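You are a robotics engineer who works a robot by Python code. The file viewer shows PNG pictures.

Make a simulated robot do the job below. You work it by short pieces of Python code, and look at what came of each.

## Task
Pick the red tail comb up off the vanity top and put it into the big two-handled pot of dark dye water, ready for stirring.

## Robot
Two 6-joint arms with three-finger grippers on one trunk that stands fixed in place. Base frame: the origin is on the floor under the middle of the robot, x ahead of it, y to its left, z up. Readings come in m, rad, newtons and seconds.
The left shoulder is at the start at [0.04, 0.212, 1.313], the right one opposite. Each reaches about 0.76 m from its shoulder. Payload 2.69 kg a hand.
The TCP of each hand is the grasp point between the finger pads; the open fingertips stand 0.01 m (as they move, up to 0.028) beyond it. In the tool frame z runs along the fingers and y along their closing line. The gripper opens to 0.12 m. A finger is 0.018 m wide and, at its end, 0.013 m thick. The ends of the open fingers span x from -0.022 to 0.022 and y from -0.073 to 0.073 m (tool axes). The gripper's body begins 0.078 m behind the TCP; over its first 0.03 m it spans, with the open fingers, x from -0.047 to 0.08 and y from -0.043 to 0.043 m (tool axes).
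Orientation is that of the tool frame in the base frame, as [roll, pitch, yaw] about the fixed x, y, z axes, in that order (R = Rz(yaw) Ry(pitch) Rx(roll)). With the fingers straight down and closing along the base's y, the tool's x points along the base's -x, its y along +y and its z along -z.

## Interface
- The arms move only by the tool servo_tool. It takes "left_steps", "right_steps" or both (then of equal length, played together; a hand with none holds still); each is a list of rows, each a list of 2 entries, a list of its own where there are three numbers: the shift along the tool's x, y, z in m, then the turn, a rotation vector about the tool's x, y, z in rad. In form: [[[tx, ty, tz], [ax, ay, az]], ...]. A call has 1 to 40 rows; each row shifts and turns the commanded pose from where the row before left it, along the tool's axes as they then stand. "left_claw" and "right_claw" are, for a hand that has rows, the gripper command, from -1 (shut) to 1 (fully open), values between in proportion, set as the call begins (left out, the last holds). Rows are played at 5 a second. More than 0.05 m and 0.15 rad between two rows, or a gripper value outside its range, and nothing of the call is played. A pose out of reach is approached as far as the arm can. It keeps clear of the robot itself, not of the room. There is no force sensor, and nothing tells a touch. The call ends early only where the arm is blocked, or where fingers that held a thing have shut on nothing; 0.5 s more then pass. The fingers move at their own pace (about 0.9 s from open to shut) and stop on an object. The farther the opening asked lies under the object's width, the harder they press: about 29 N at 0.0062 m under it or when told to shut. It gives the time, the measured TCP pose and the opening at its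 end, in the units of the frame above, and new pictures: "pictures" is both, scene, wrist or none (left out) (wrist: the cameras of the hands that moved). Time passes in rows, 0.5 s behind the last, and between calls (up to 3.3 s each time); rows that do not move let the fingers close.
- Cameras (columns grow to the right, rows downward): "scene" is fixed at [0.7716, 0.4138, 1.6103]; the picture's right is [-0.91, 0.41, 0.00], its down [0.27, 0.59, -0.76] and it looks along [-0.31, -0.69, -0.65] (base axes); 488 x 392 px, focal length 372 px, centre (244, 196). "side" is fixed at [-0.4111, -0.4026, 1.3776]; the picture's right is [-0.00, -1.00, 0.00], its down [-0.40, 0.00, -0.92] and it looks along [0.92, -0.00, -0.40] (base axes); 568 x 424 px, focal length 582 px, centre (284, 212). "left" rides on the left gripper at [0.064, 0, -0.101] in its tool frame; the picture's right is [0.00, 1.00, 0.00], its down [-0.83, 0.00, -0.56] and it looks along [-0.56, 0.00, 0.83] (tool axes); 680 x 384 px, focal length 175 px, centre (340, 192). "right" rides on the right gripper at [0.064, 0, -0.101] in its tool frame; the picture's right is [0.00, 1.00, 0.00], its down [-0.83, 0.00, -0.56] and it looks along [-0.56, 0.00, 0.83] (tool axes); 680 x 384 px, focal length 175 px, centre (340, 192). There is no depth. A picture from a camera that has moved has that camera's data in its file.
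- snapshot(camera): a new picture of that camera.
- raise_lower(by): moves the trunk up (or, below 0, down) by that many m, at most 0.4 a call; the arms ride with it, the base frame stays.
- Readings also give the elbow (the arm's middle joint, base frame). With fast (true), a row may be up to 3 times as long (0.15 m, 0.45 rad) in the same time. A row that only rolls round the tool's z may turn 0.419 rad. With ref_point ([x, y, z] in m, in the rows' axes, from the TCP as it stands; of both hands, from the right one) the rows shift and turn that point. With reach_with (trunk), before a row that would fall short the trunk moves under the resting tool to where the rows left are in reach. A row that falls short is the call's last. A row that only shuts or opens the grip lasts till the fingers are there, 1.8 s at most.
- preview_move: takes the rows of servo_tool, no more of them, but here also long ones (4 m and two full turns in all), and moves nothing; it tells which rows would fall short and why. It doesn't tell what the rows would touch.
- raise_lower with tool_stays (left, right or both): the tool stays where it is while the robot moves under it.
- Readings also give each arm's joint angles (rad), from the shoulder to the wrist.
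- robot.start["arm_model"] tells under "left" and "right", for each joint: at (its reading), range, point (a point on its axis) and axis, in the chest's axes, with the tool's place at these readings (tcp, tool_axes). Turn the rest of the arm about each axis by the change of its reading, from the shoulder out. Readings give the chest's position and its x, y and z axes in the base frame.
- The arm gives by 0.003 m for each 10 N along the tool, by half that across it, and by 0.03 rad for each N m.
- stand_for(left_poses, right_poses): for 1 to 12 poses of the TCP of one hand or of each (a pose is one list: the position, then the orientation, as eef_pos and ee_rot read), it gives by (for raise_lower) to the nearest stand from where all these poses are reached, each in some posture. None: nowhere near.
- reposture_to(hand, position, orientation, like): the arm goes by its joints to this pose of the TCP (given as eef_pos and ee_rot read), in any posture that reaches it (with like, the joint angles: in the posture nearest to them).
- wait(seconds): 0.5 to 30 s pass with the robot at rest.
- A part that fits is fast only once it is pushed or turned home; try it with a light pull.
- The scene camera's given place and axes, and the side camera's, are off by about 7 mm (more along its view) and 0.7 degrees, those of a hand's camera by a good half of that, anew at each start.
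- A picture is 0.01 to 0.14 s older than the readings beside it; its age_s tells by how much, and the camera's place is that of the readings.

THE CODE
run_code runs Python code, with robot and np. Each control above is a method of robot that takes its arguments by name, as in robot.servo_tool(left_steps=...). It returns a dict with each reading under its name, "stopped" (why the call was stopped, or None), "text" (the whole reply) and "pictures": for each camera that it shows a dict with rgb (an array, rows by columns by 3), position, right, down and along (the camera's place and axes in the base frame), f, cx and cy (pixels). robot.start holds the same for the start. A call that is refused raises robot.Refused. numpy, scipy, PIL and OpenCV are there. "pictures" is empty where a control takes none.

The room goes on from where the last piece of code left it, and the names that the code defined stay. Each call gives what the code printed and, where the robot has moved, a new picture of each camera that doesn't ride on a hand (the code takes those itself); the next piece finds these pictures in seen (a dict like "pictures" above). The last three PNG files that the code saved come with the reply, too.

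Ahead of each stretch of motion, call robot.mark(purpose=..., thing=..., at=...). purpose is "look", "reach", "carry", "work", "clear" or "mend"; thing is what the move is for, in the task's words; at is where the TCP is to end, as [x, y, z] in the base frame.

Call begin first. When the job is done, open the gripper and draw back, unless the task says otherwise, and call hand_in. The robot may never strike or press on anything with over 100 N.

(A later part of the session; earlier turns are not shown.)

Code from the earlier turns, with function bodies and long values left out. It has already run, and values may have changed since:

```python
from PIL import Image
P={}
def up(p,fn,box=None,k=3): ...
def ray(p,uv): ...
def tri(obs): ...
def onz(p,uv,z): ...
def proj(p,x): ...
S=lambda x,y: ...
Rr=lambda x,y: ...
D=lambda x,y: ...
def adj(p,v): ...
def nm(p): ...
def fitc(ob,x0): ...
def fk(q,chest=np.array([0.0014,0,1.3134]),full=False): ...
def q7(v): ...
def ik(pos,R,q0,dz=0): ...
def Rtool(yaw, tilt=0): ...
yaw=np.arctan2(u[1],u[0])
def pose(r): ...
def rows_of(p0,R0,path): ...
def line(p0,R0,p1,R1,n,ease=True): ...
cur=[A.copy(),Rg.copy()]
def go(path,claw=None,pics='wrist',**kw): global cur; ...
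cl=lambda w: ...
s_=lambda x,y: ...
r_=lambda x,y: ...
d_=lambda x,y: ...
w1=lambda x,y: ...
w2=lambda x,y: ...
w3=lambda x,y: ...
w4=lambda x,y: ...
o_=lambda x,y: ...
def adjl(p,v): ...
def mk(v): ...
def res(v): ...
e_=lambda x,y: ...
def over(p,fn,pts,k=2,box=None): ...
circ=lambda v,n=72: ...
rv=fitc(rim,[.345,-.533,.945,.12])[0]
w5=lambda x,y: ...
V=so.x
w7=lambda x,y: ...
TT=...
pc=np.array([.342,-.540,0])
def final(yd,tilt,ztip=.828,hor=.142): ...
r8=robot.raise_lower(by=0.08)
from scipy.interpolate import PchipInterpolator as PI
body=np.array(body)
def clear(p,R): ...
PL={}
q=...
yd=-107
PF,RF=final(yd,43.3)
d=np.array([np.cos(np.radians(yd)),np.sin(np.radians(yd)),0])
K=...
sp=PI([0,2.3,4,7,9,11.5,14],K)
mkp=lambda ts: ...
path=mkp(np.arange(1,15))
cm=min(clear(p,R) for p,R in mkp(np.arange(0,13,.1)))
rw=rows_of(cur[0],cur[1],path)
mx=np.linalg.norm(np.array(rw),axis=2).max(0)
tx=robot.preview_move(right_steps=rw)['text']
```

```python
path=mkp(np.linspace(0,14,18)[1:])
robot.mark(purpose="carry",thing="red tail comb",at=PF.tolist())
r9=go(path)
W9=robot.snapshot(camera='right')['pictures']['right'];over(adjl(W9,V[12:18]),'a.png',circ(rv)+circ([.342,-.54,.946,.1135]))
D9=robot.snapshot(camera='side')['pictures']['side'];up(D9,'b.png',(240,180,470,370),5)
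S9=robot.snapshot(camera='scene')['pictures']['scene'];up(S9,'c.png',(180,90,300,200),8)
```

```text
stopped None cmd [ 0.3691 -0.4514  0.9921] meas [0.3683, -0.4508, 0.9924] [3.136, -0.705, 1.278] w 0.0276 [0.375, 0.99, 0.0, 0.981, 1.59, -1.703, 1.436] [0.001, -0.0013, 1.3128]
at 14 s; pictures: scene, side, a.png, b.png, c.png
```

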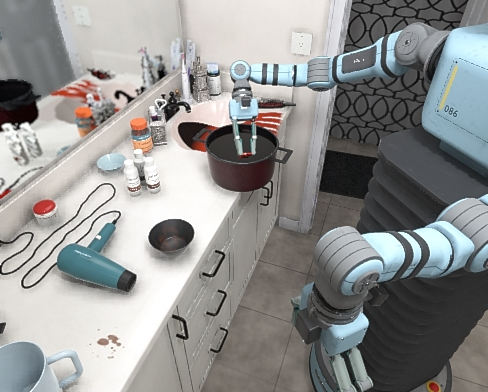

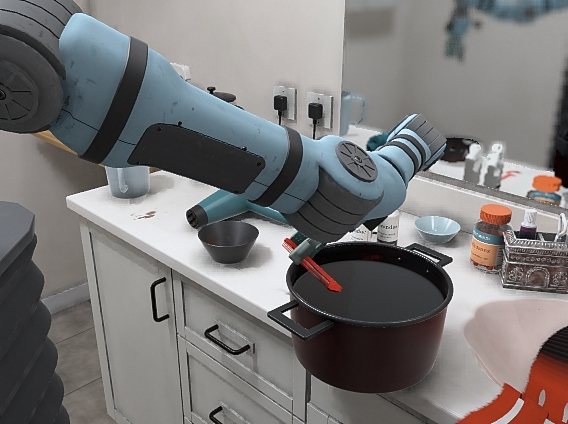

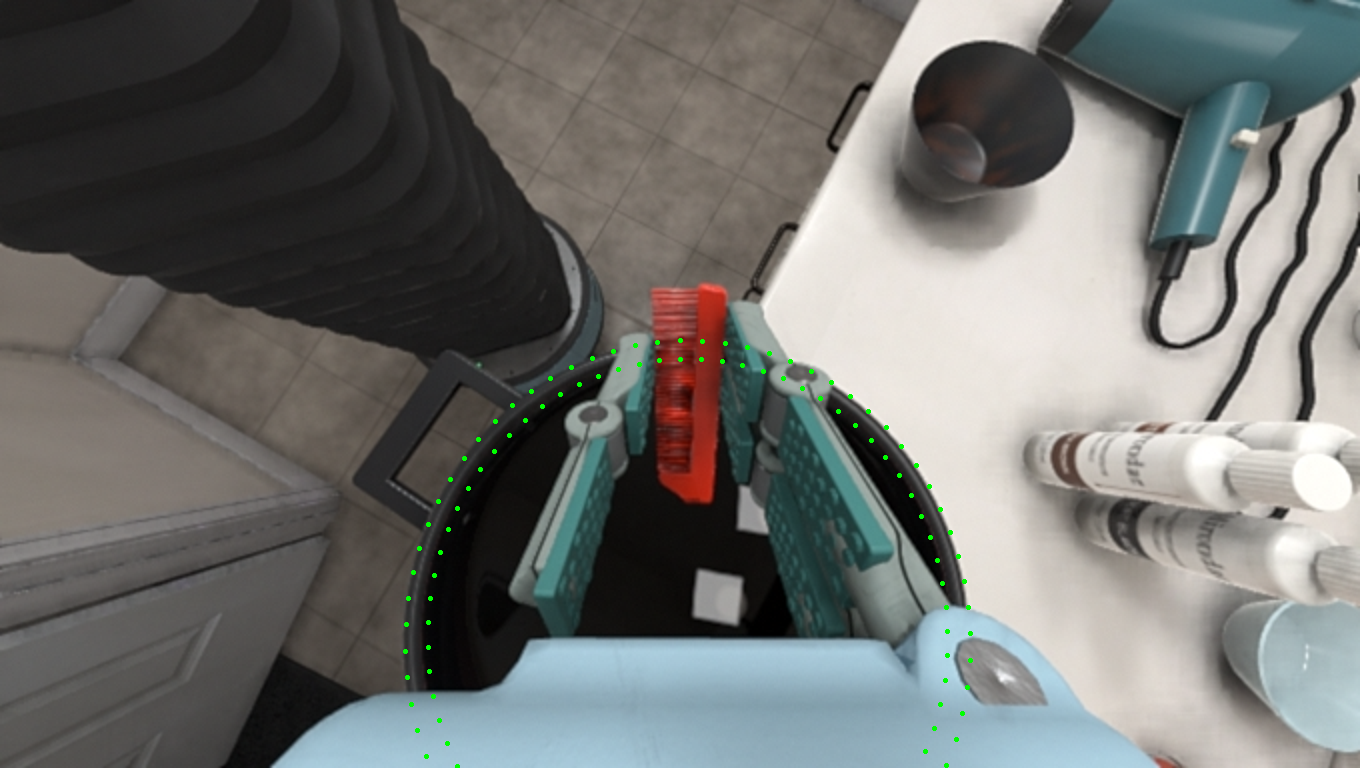

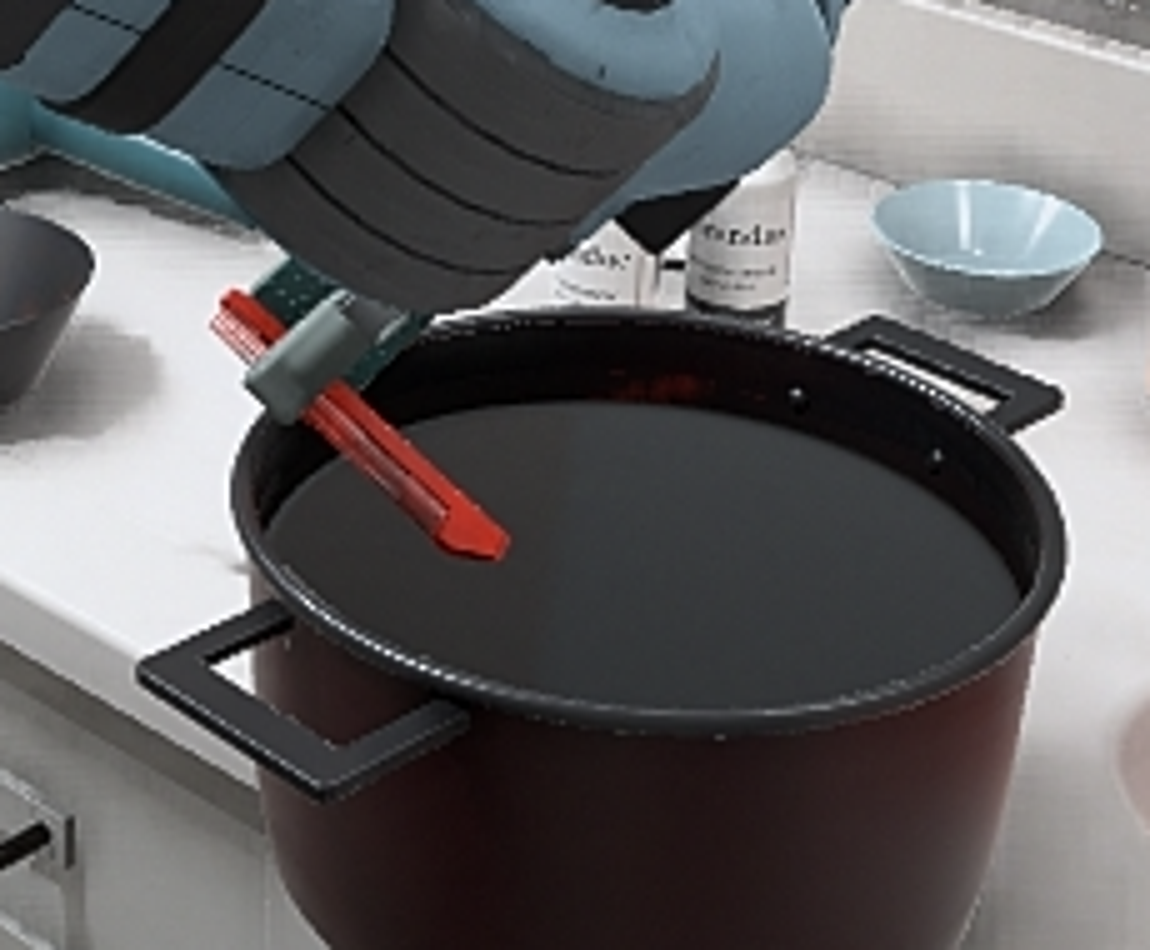

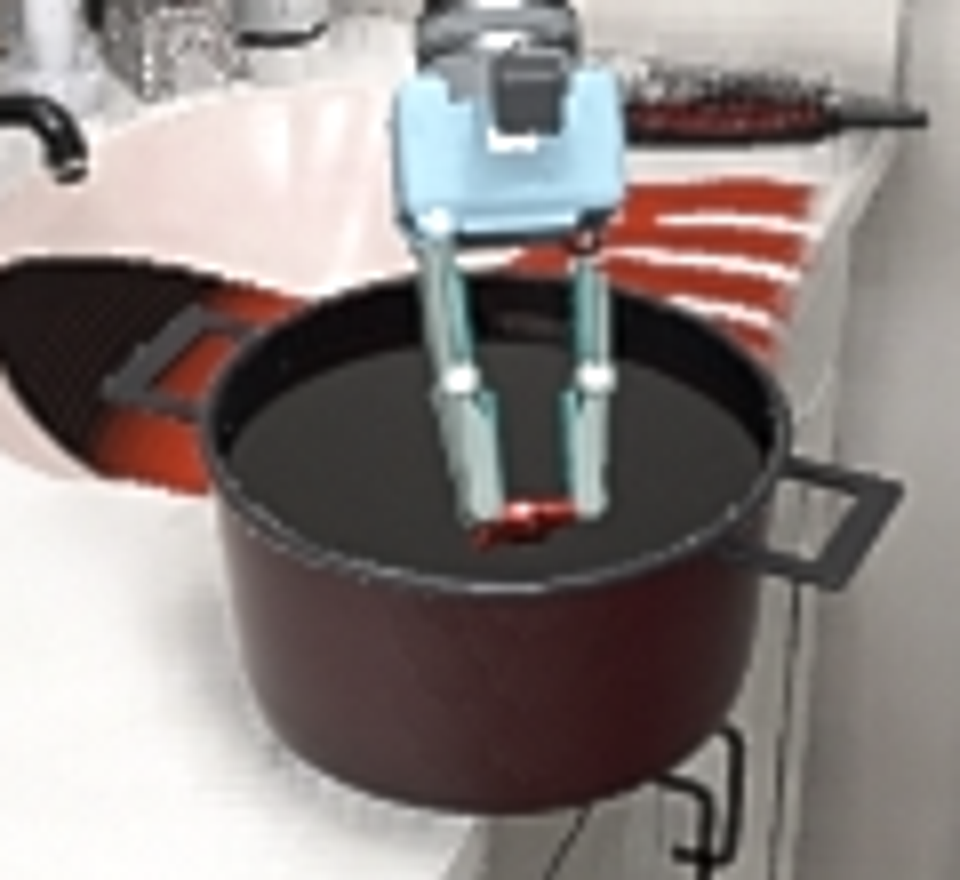

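```python
PF,RF=final(yd,44.2,ztip=.827,hor=.139);print(PF,clear(PF,RF))
robot.mark(purpose="carry",thing="red tail comb",at=PF.tolist())
r10=go(line(cur[0],cur[1],PF,RF,3))
W10=robot.snapshot(camera='right')['pictures']['right']
Image.fromarray(np.hstack([W9['rgb'][130:270,300:390],W10['rgb'][130:270,300:390]]).astype(np.uint8)).resize((1260,980),Image.BICUBIC).save('a.png')
D9=robot.snapshot(camera='side')['pictures']['side'];up(D9,'b.png',(240,180,470,370),5)
S9=robot.snapshot(camera='scene')['pictures']['scene'];up(S9,'c.png',(180,90,300,200),8)
```

```text
[ 0.36812294 -0.45455571  0.9749519 ] 0.004524373883459411
stopped None cmd [ 0.3681 -0.4546  0.975 ] meas [0.3694, -0.454, 0.9762] [-3.137, -0.766, 1.273] w 0.0276 [0.452, 0.937, 0.0, 0.789, 1.545, -1.738, 1.3] [0.0012, -0.0009, 1.3128]
at 15 s; pictures: scene, side, a.png, b.png, c.png
```

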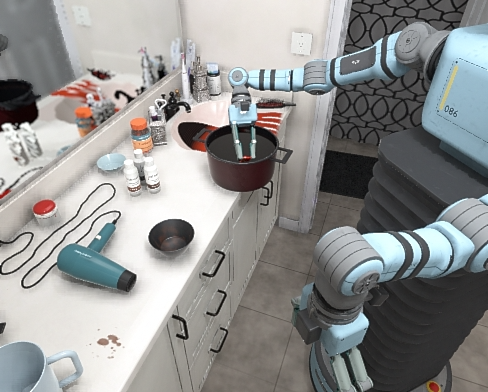

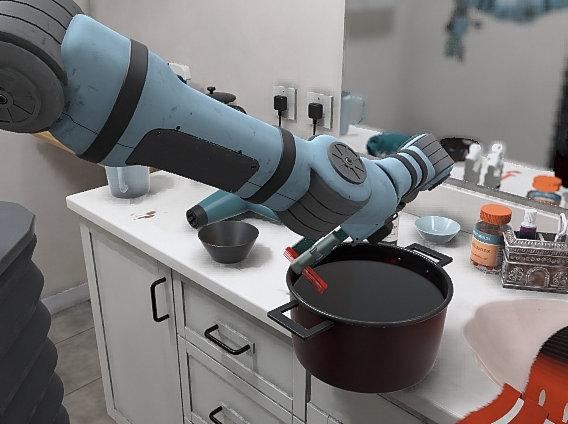

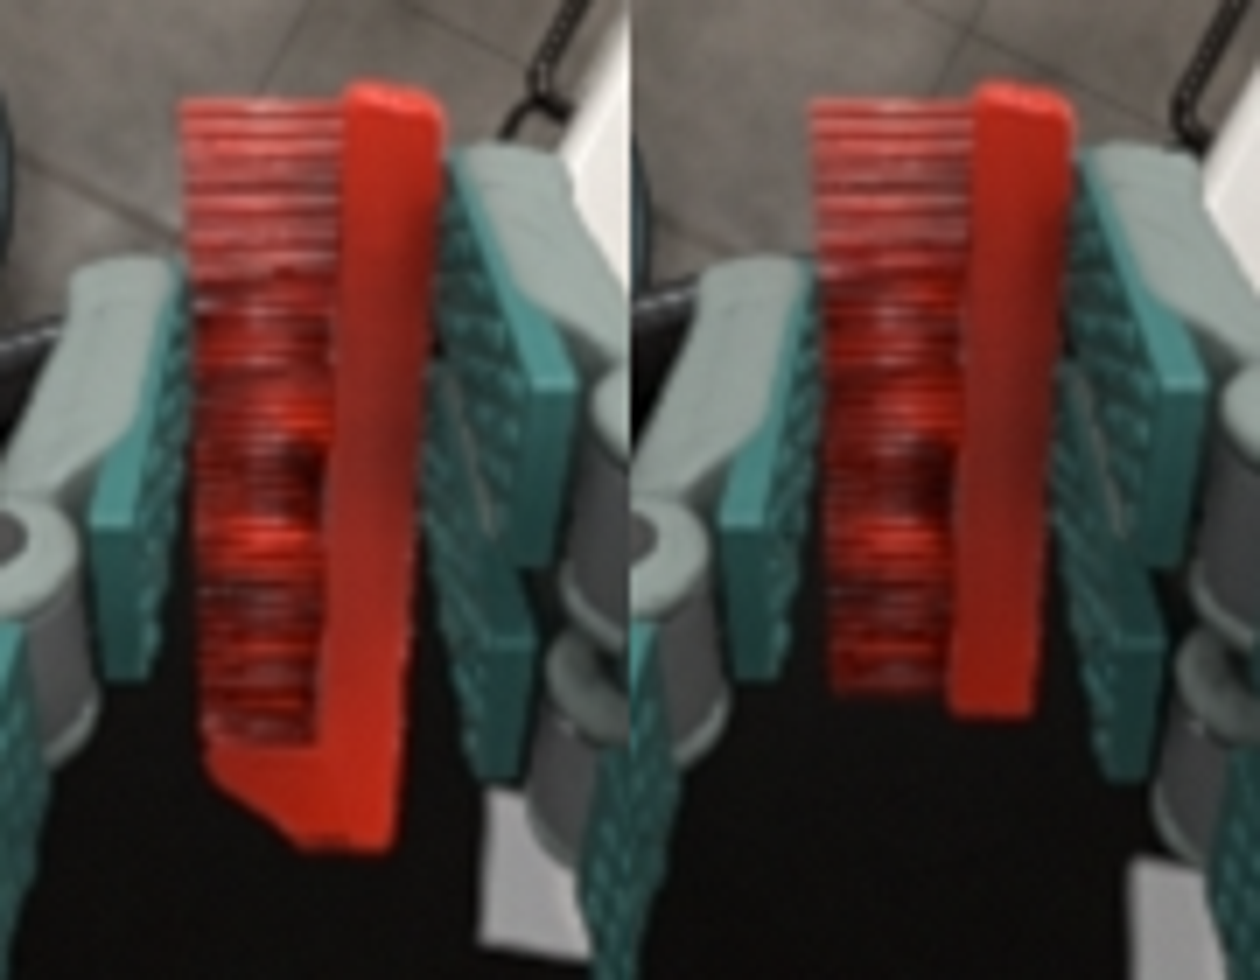

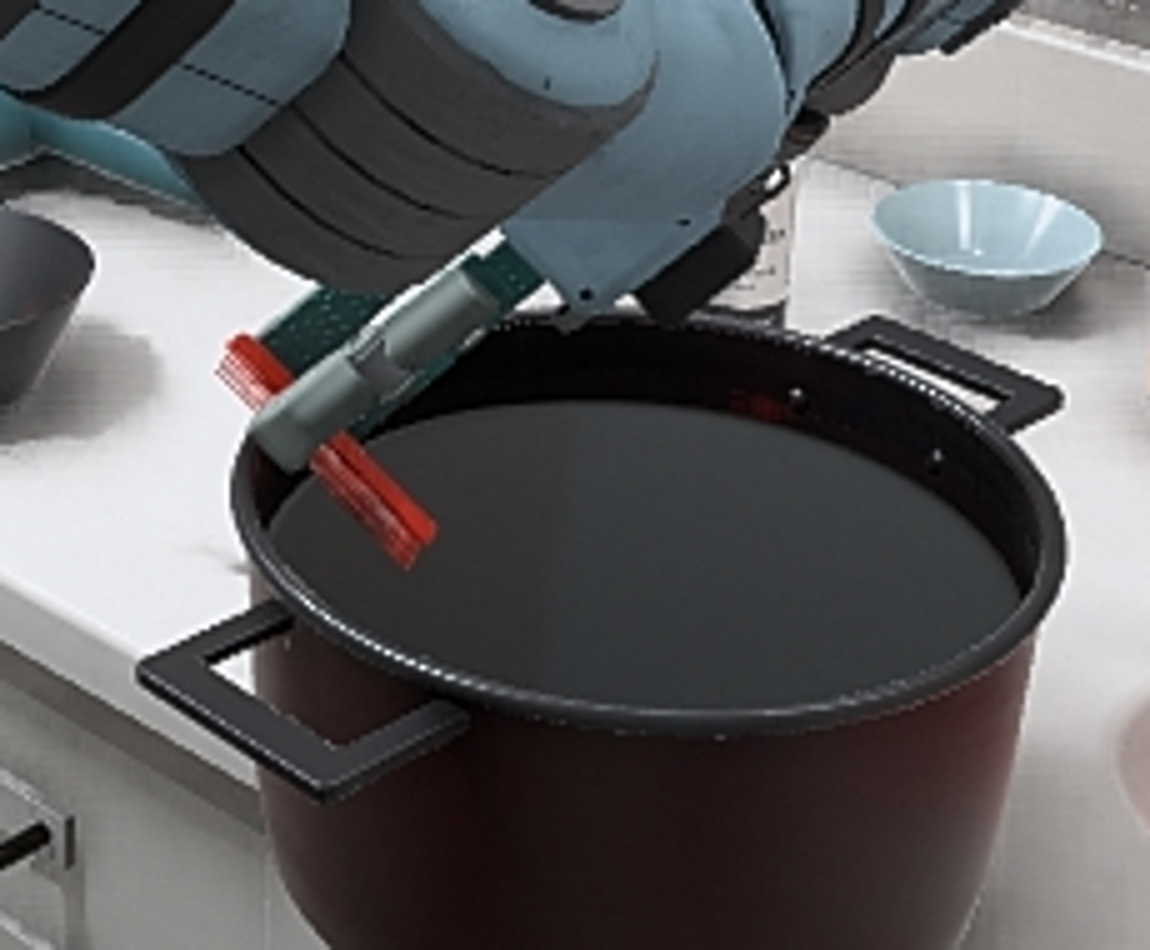

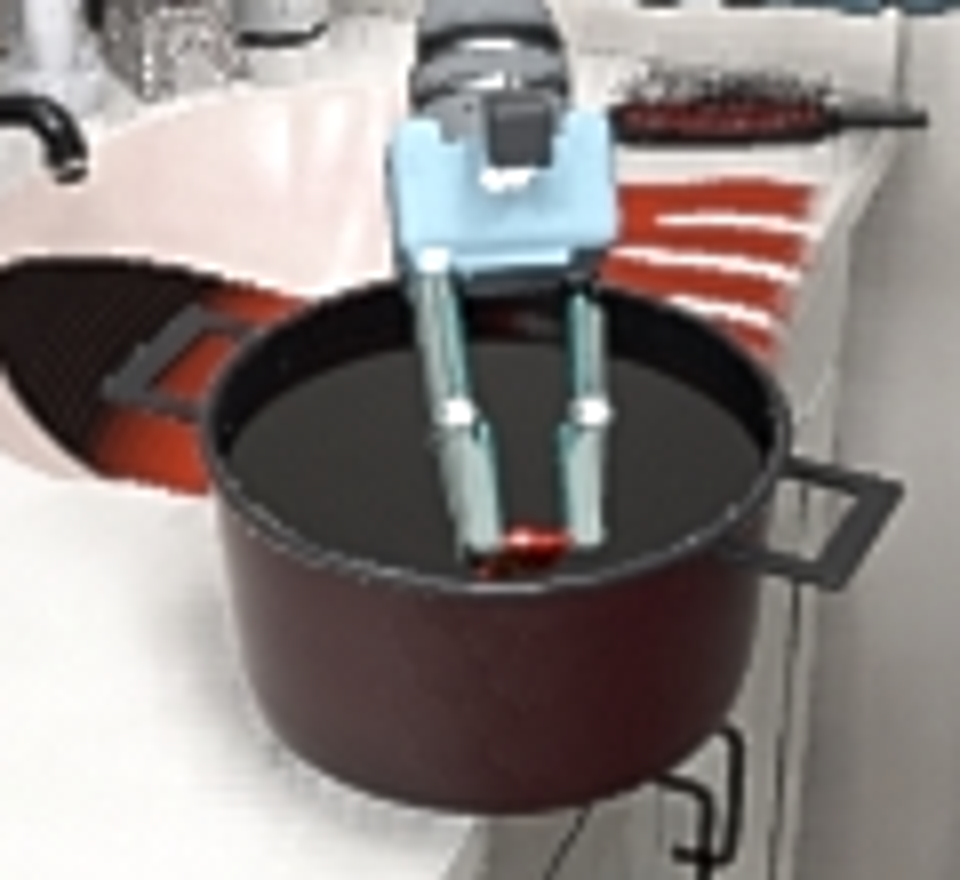

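```python
PF2=PF+[0,0,-.004]+d*.001;print(clear(PF2,RF))
robot.mark(purpose="carry",thing="red tail comb",at=PF2.tolist())
r11=go([(PF2,RF)])
p,R=pose(r11);print(p+R@TT['tail'],clear(p,R))
W11=robot.snapshot(camera='right')['pictures']['right']
Image.fromarray(np.hstack([W10['rgb'][130:270,300:390],W11['rgb'][130:270,300:390]]).astype(np.uint8)).resize((1260,980),Image.BICUBIC).save('a.png')
D9=robot.snapshot(camera='side')['pictures']['side'];up(D9,'b.png',(240,180,470,370),5)
S9=robot.snapshot(camera='scene')['pictures']['scene'];up(S9,'c.png',(180,90,300,200),8)
```

```text
0.0017869848962111861
stopped None cmd [ 0.3678 -0.4555  0.971 ] meas [0.3684, -0.4558, 0.9722] [-3.139, -0.766, 1.273] w 0.0276 [0.464, 0.93, 0.0, 0.759, 1.531, -1.74, 1.276] [0.0011, -0.001, 1.3128]
[ 0.34325318 -0.56965042  0.82546386] 0.0025377168455300997
at 16 s; pictures: scene, side, a.png, b.png, c.png
```

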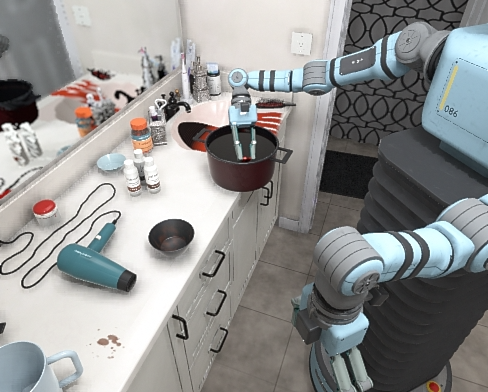

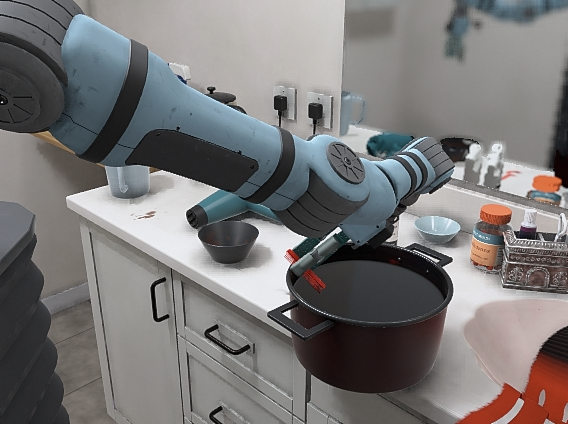

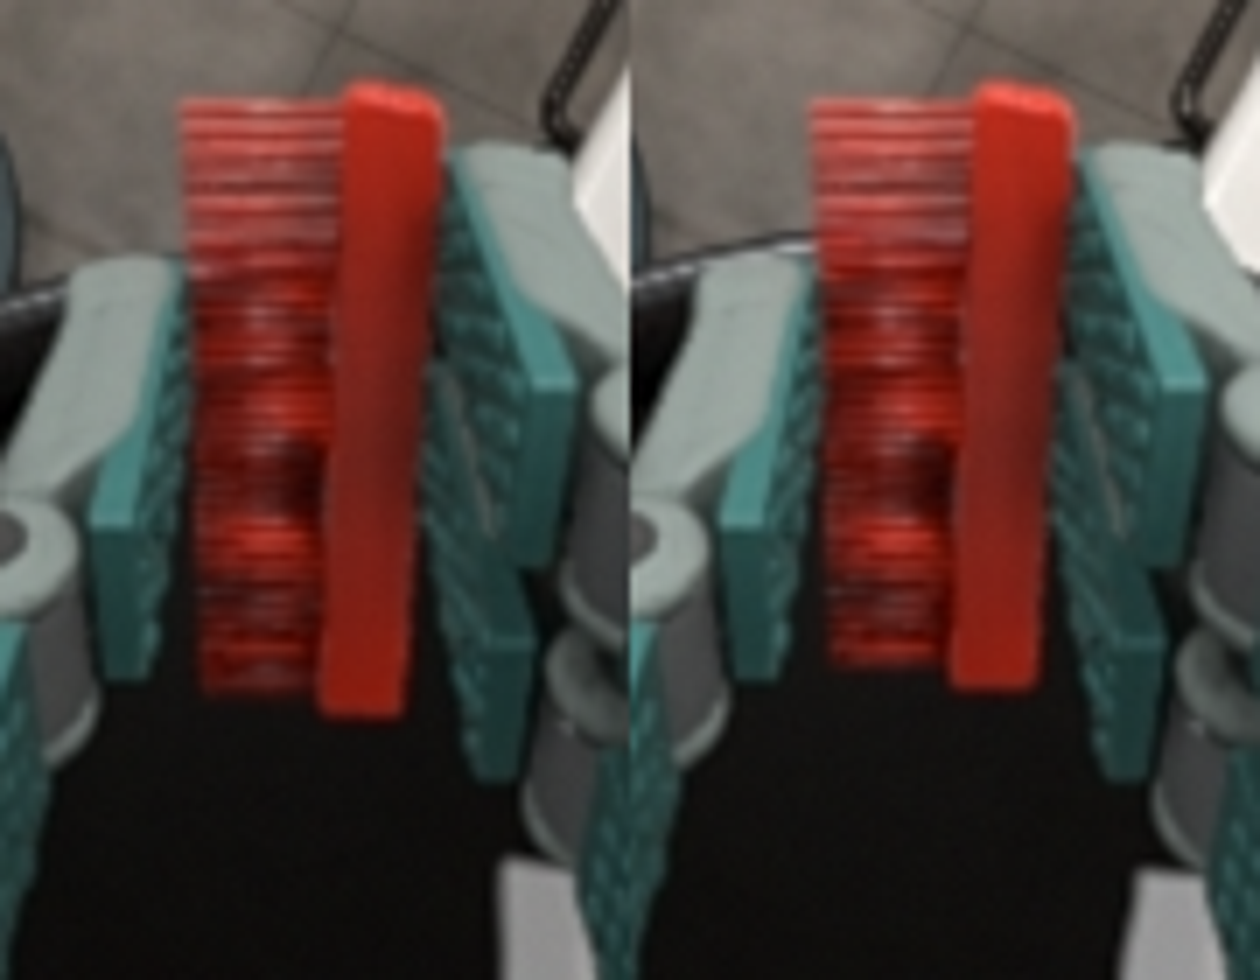

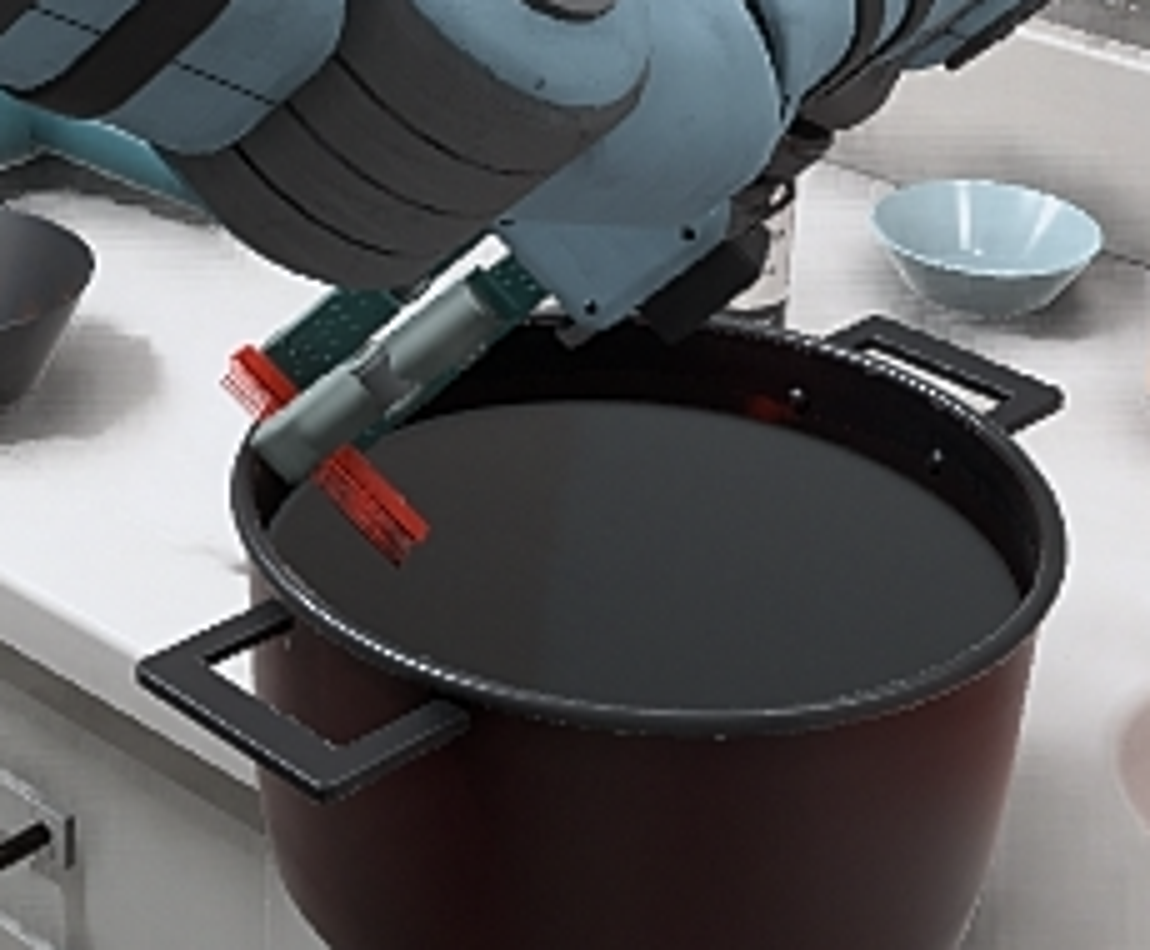

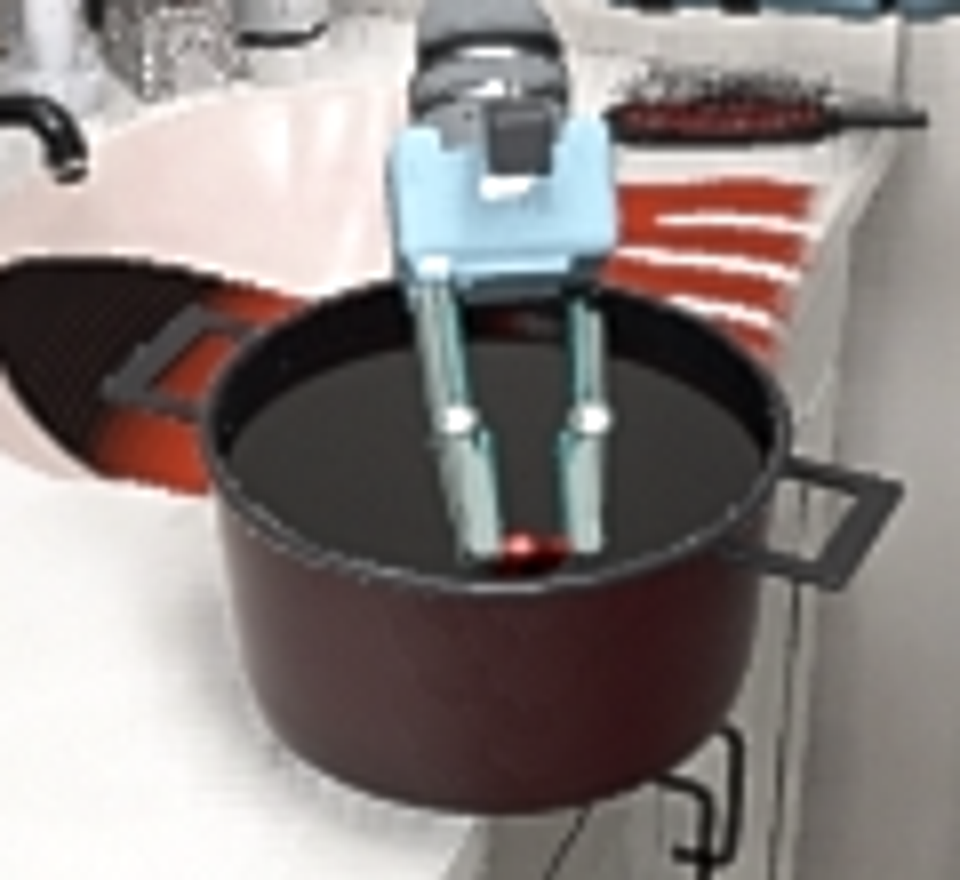

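```python
E=PF2-RF[:,2]*.035+[0,0,.11]
robot.mark(purpose="clear",thing="red tail comb",at=E.tolist())
r12=go([(PF2,RF)],claw=cl(.039))
W12=robot.snapshot(camera='right')['pictures']['right'];up(W12,'a.png',(250,120,430,300),5)
D9=robot.snapshot(camera='side')['pictures']['side'];up(D9,'b.png',(240,180,470,370),5)
```

```text
stopped None cmd [ 0.3678 -0.4555  0.971 ] meas [0.3683, -0.4546, 0.9703] [-3.139, -0.775, 1.275] w 0.0384 [0.478, 0.925, 0.0, 0.735, 1.525, -1.745, 1.26] [0.0011, -0.001, 1.3128]
at 17 s; pictures: scene, side, a.png, b.png
```

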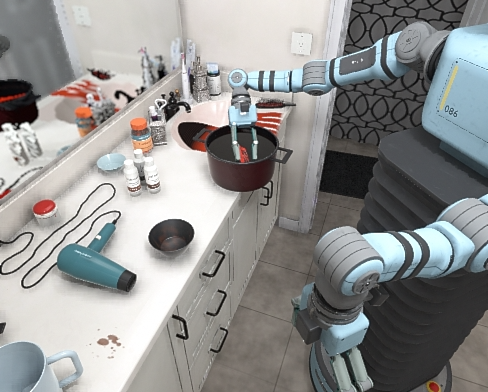

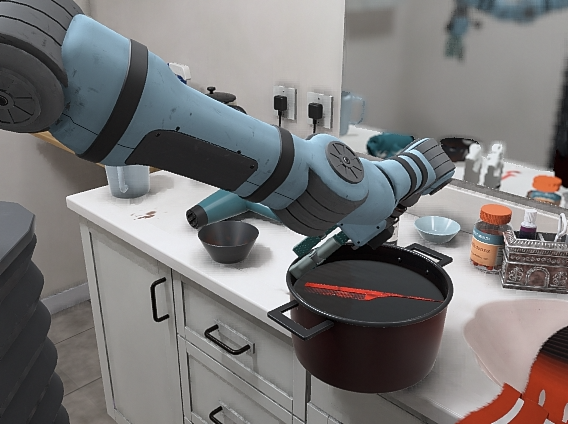

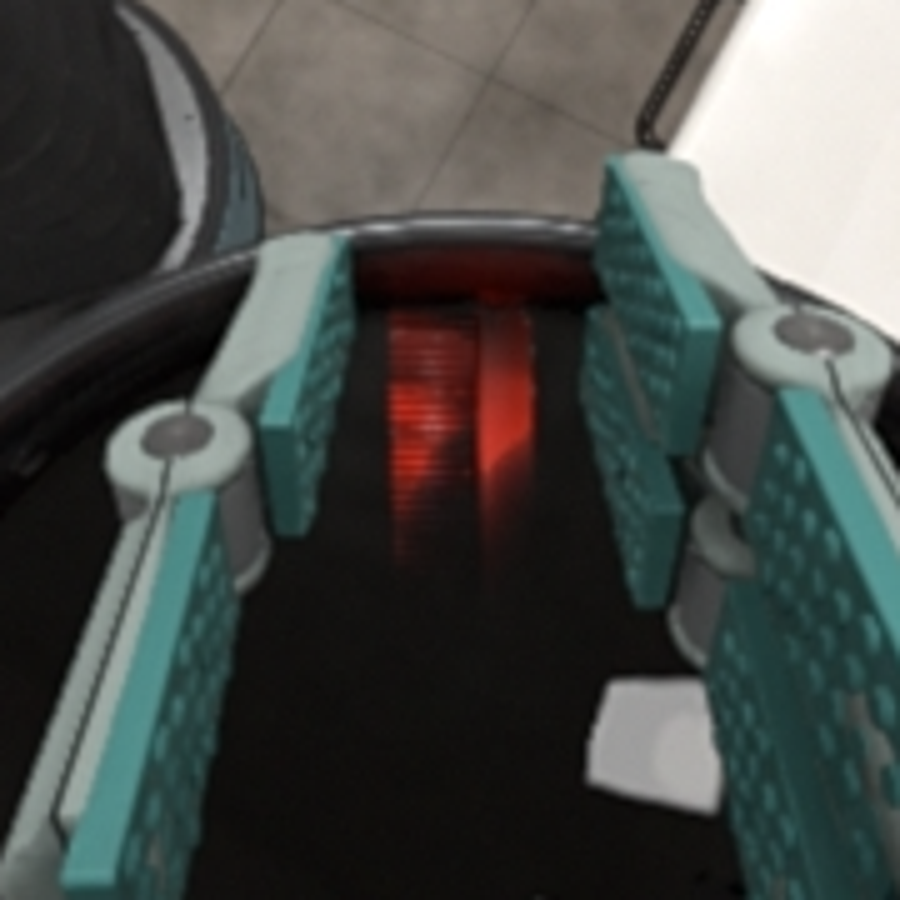

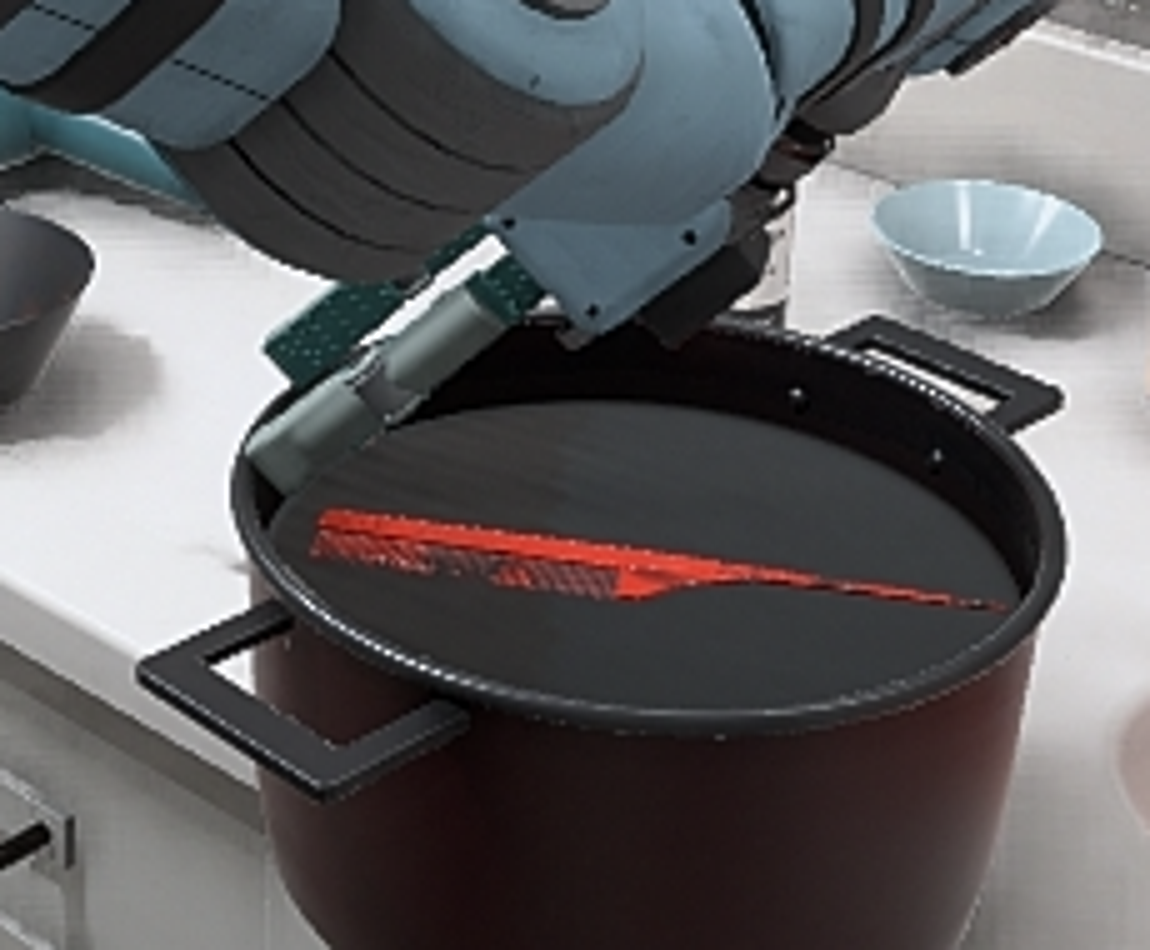

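```python
M=PF2-RF[:,2]*.015+[0,0,.025]
E=np.array([.36,-.465,1.11]);RE=Rtool(np.radians(yd),np.radians(36))
p2=line(M,RF,E,RE,4,False)
tx=robot.preview_move(right_steps=rows_of(cur[0],cur[1],[(M,RF)]+p2))['text'];print(tx)
if 'every row' in tx:
    robot.mark(purpose="clear",thing="red tail comb",at=E.tolist())
    go([(M,RF)],pics='none');r13=go(p2,claw=1)
    up(robot.snapshot(camera='right')['pictures']['right'],'a.png',None,2)
    Sf=robot.snapshot(camera='scene')['pictures']['scene'];Df=robot.snapshot(camera='side')['pictures']['side']
    Image.fromarray(np.hstack([P['scene']['rgb'][60:330,20:310],Sf['rgb'][60:330,20:310]]).astype(np.uint8)).resize((1450,675),Image.BICUBIC).save('b.png')
    up(Df,'c.png',(240,220,470,410),5)
```

```text
every row is in reach
stopped None cmd [ 0.3648 -0.4655  1.0067] meas [0.3652, -0.4656, 1.0077] [-3.141, -0.766, 1.276] w 0.0384 [0.463, 1.0, 0.0, 0.827, 1.597, -1.785, 1.344] [0.0013, -0.0009, 1.3128]
stopped None cmd [ 0.36  -0.465  1.11 ] meas [0.3589, -0.4651, 1.1087] [3.137, -0.623, 1.274] w 0.1198 [0.456, 1.203, 0.0, 1.211, 1.721, -1.841, 1.709] [-0.0012, 0.0005, 1.3129]
at 19 s; pictures: scene, side, a.png, b.png, c.png
```

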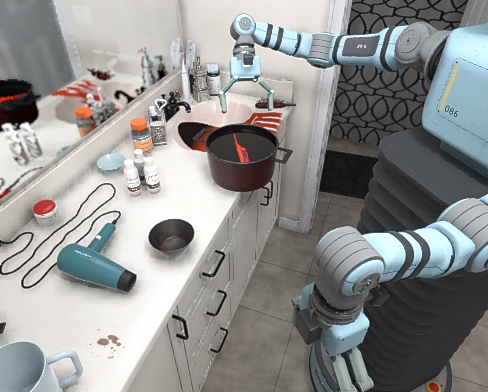

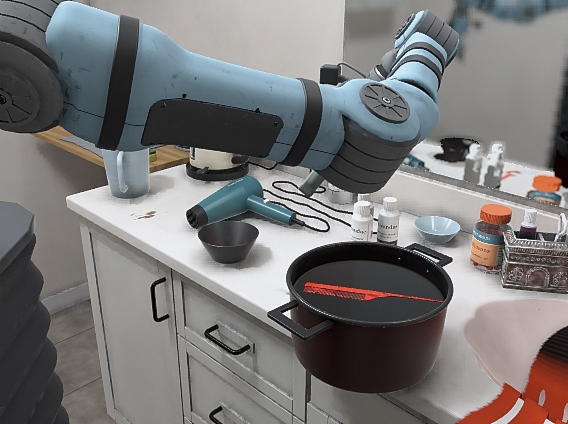

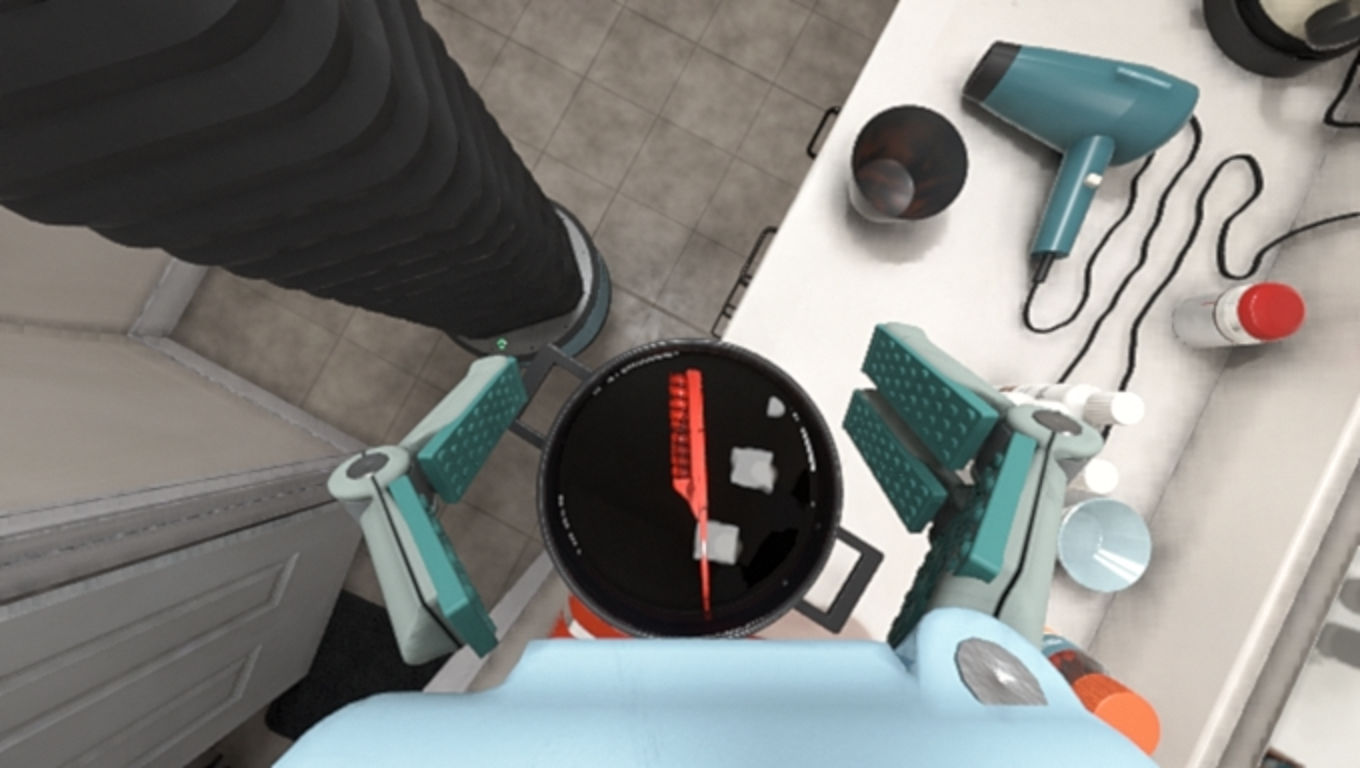

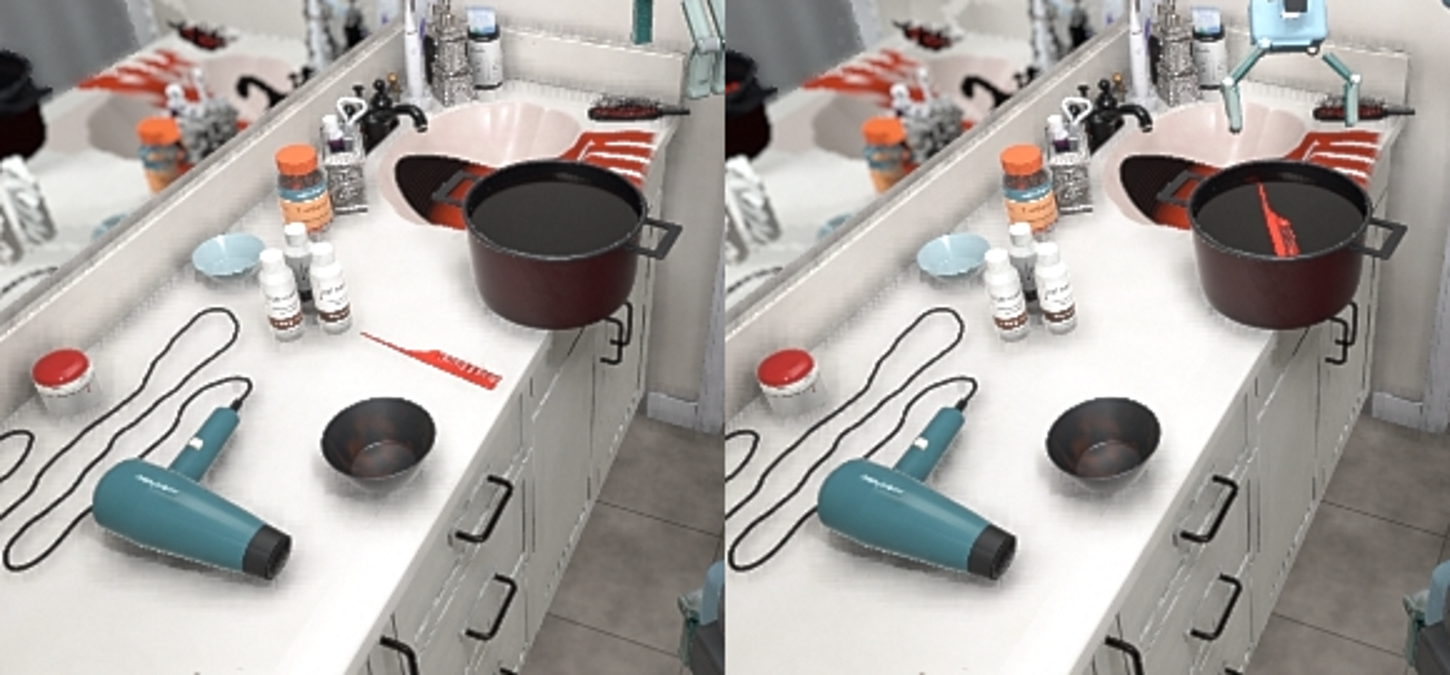

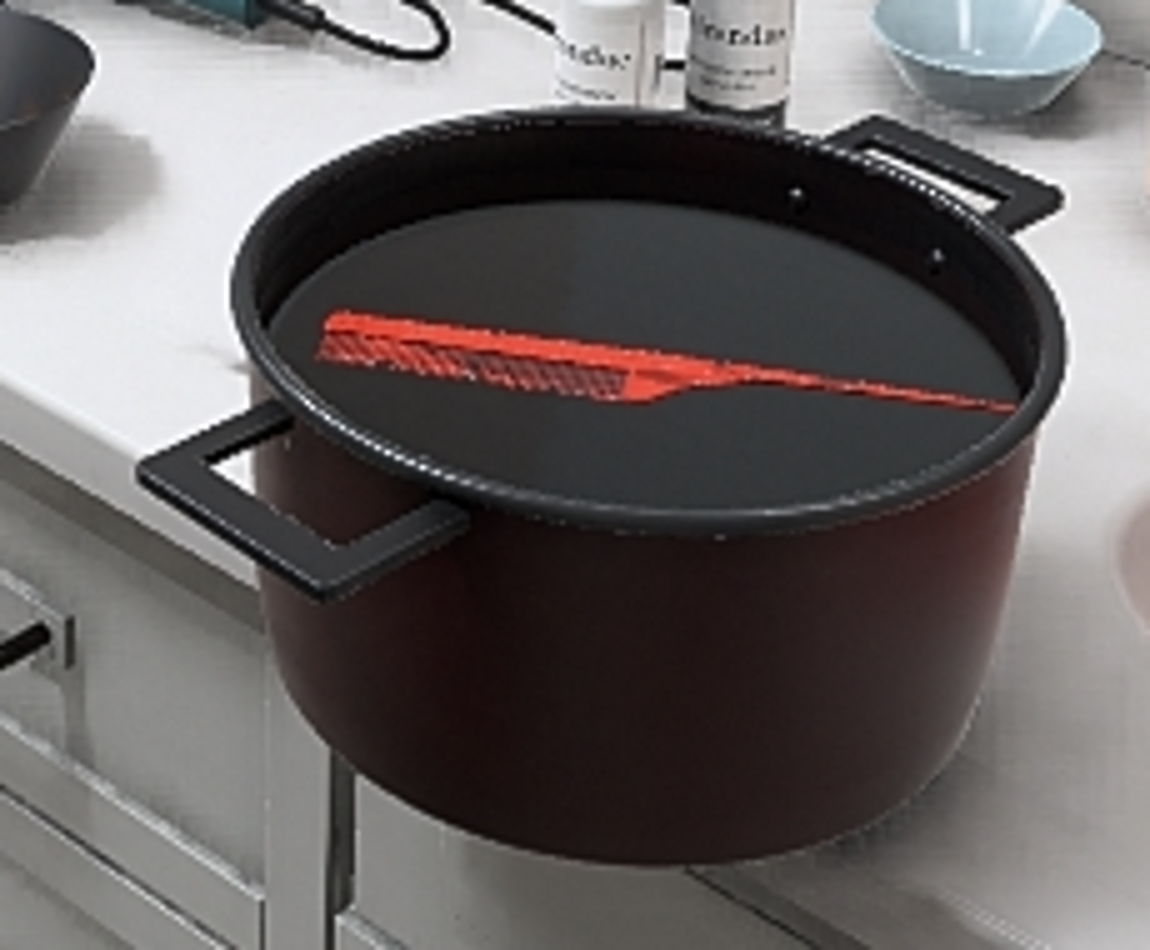

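Request:
hand_in()

```text
Handed in.
```

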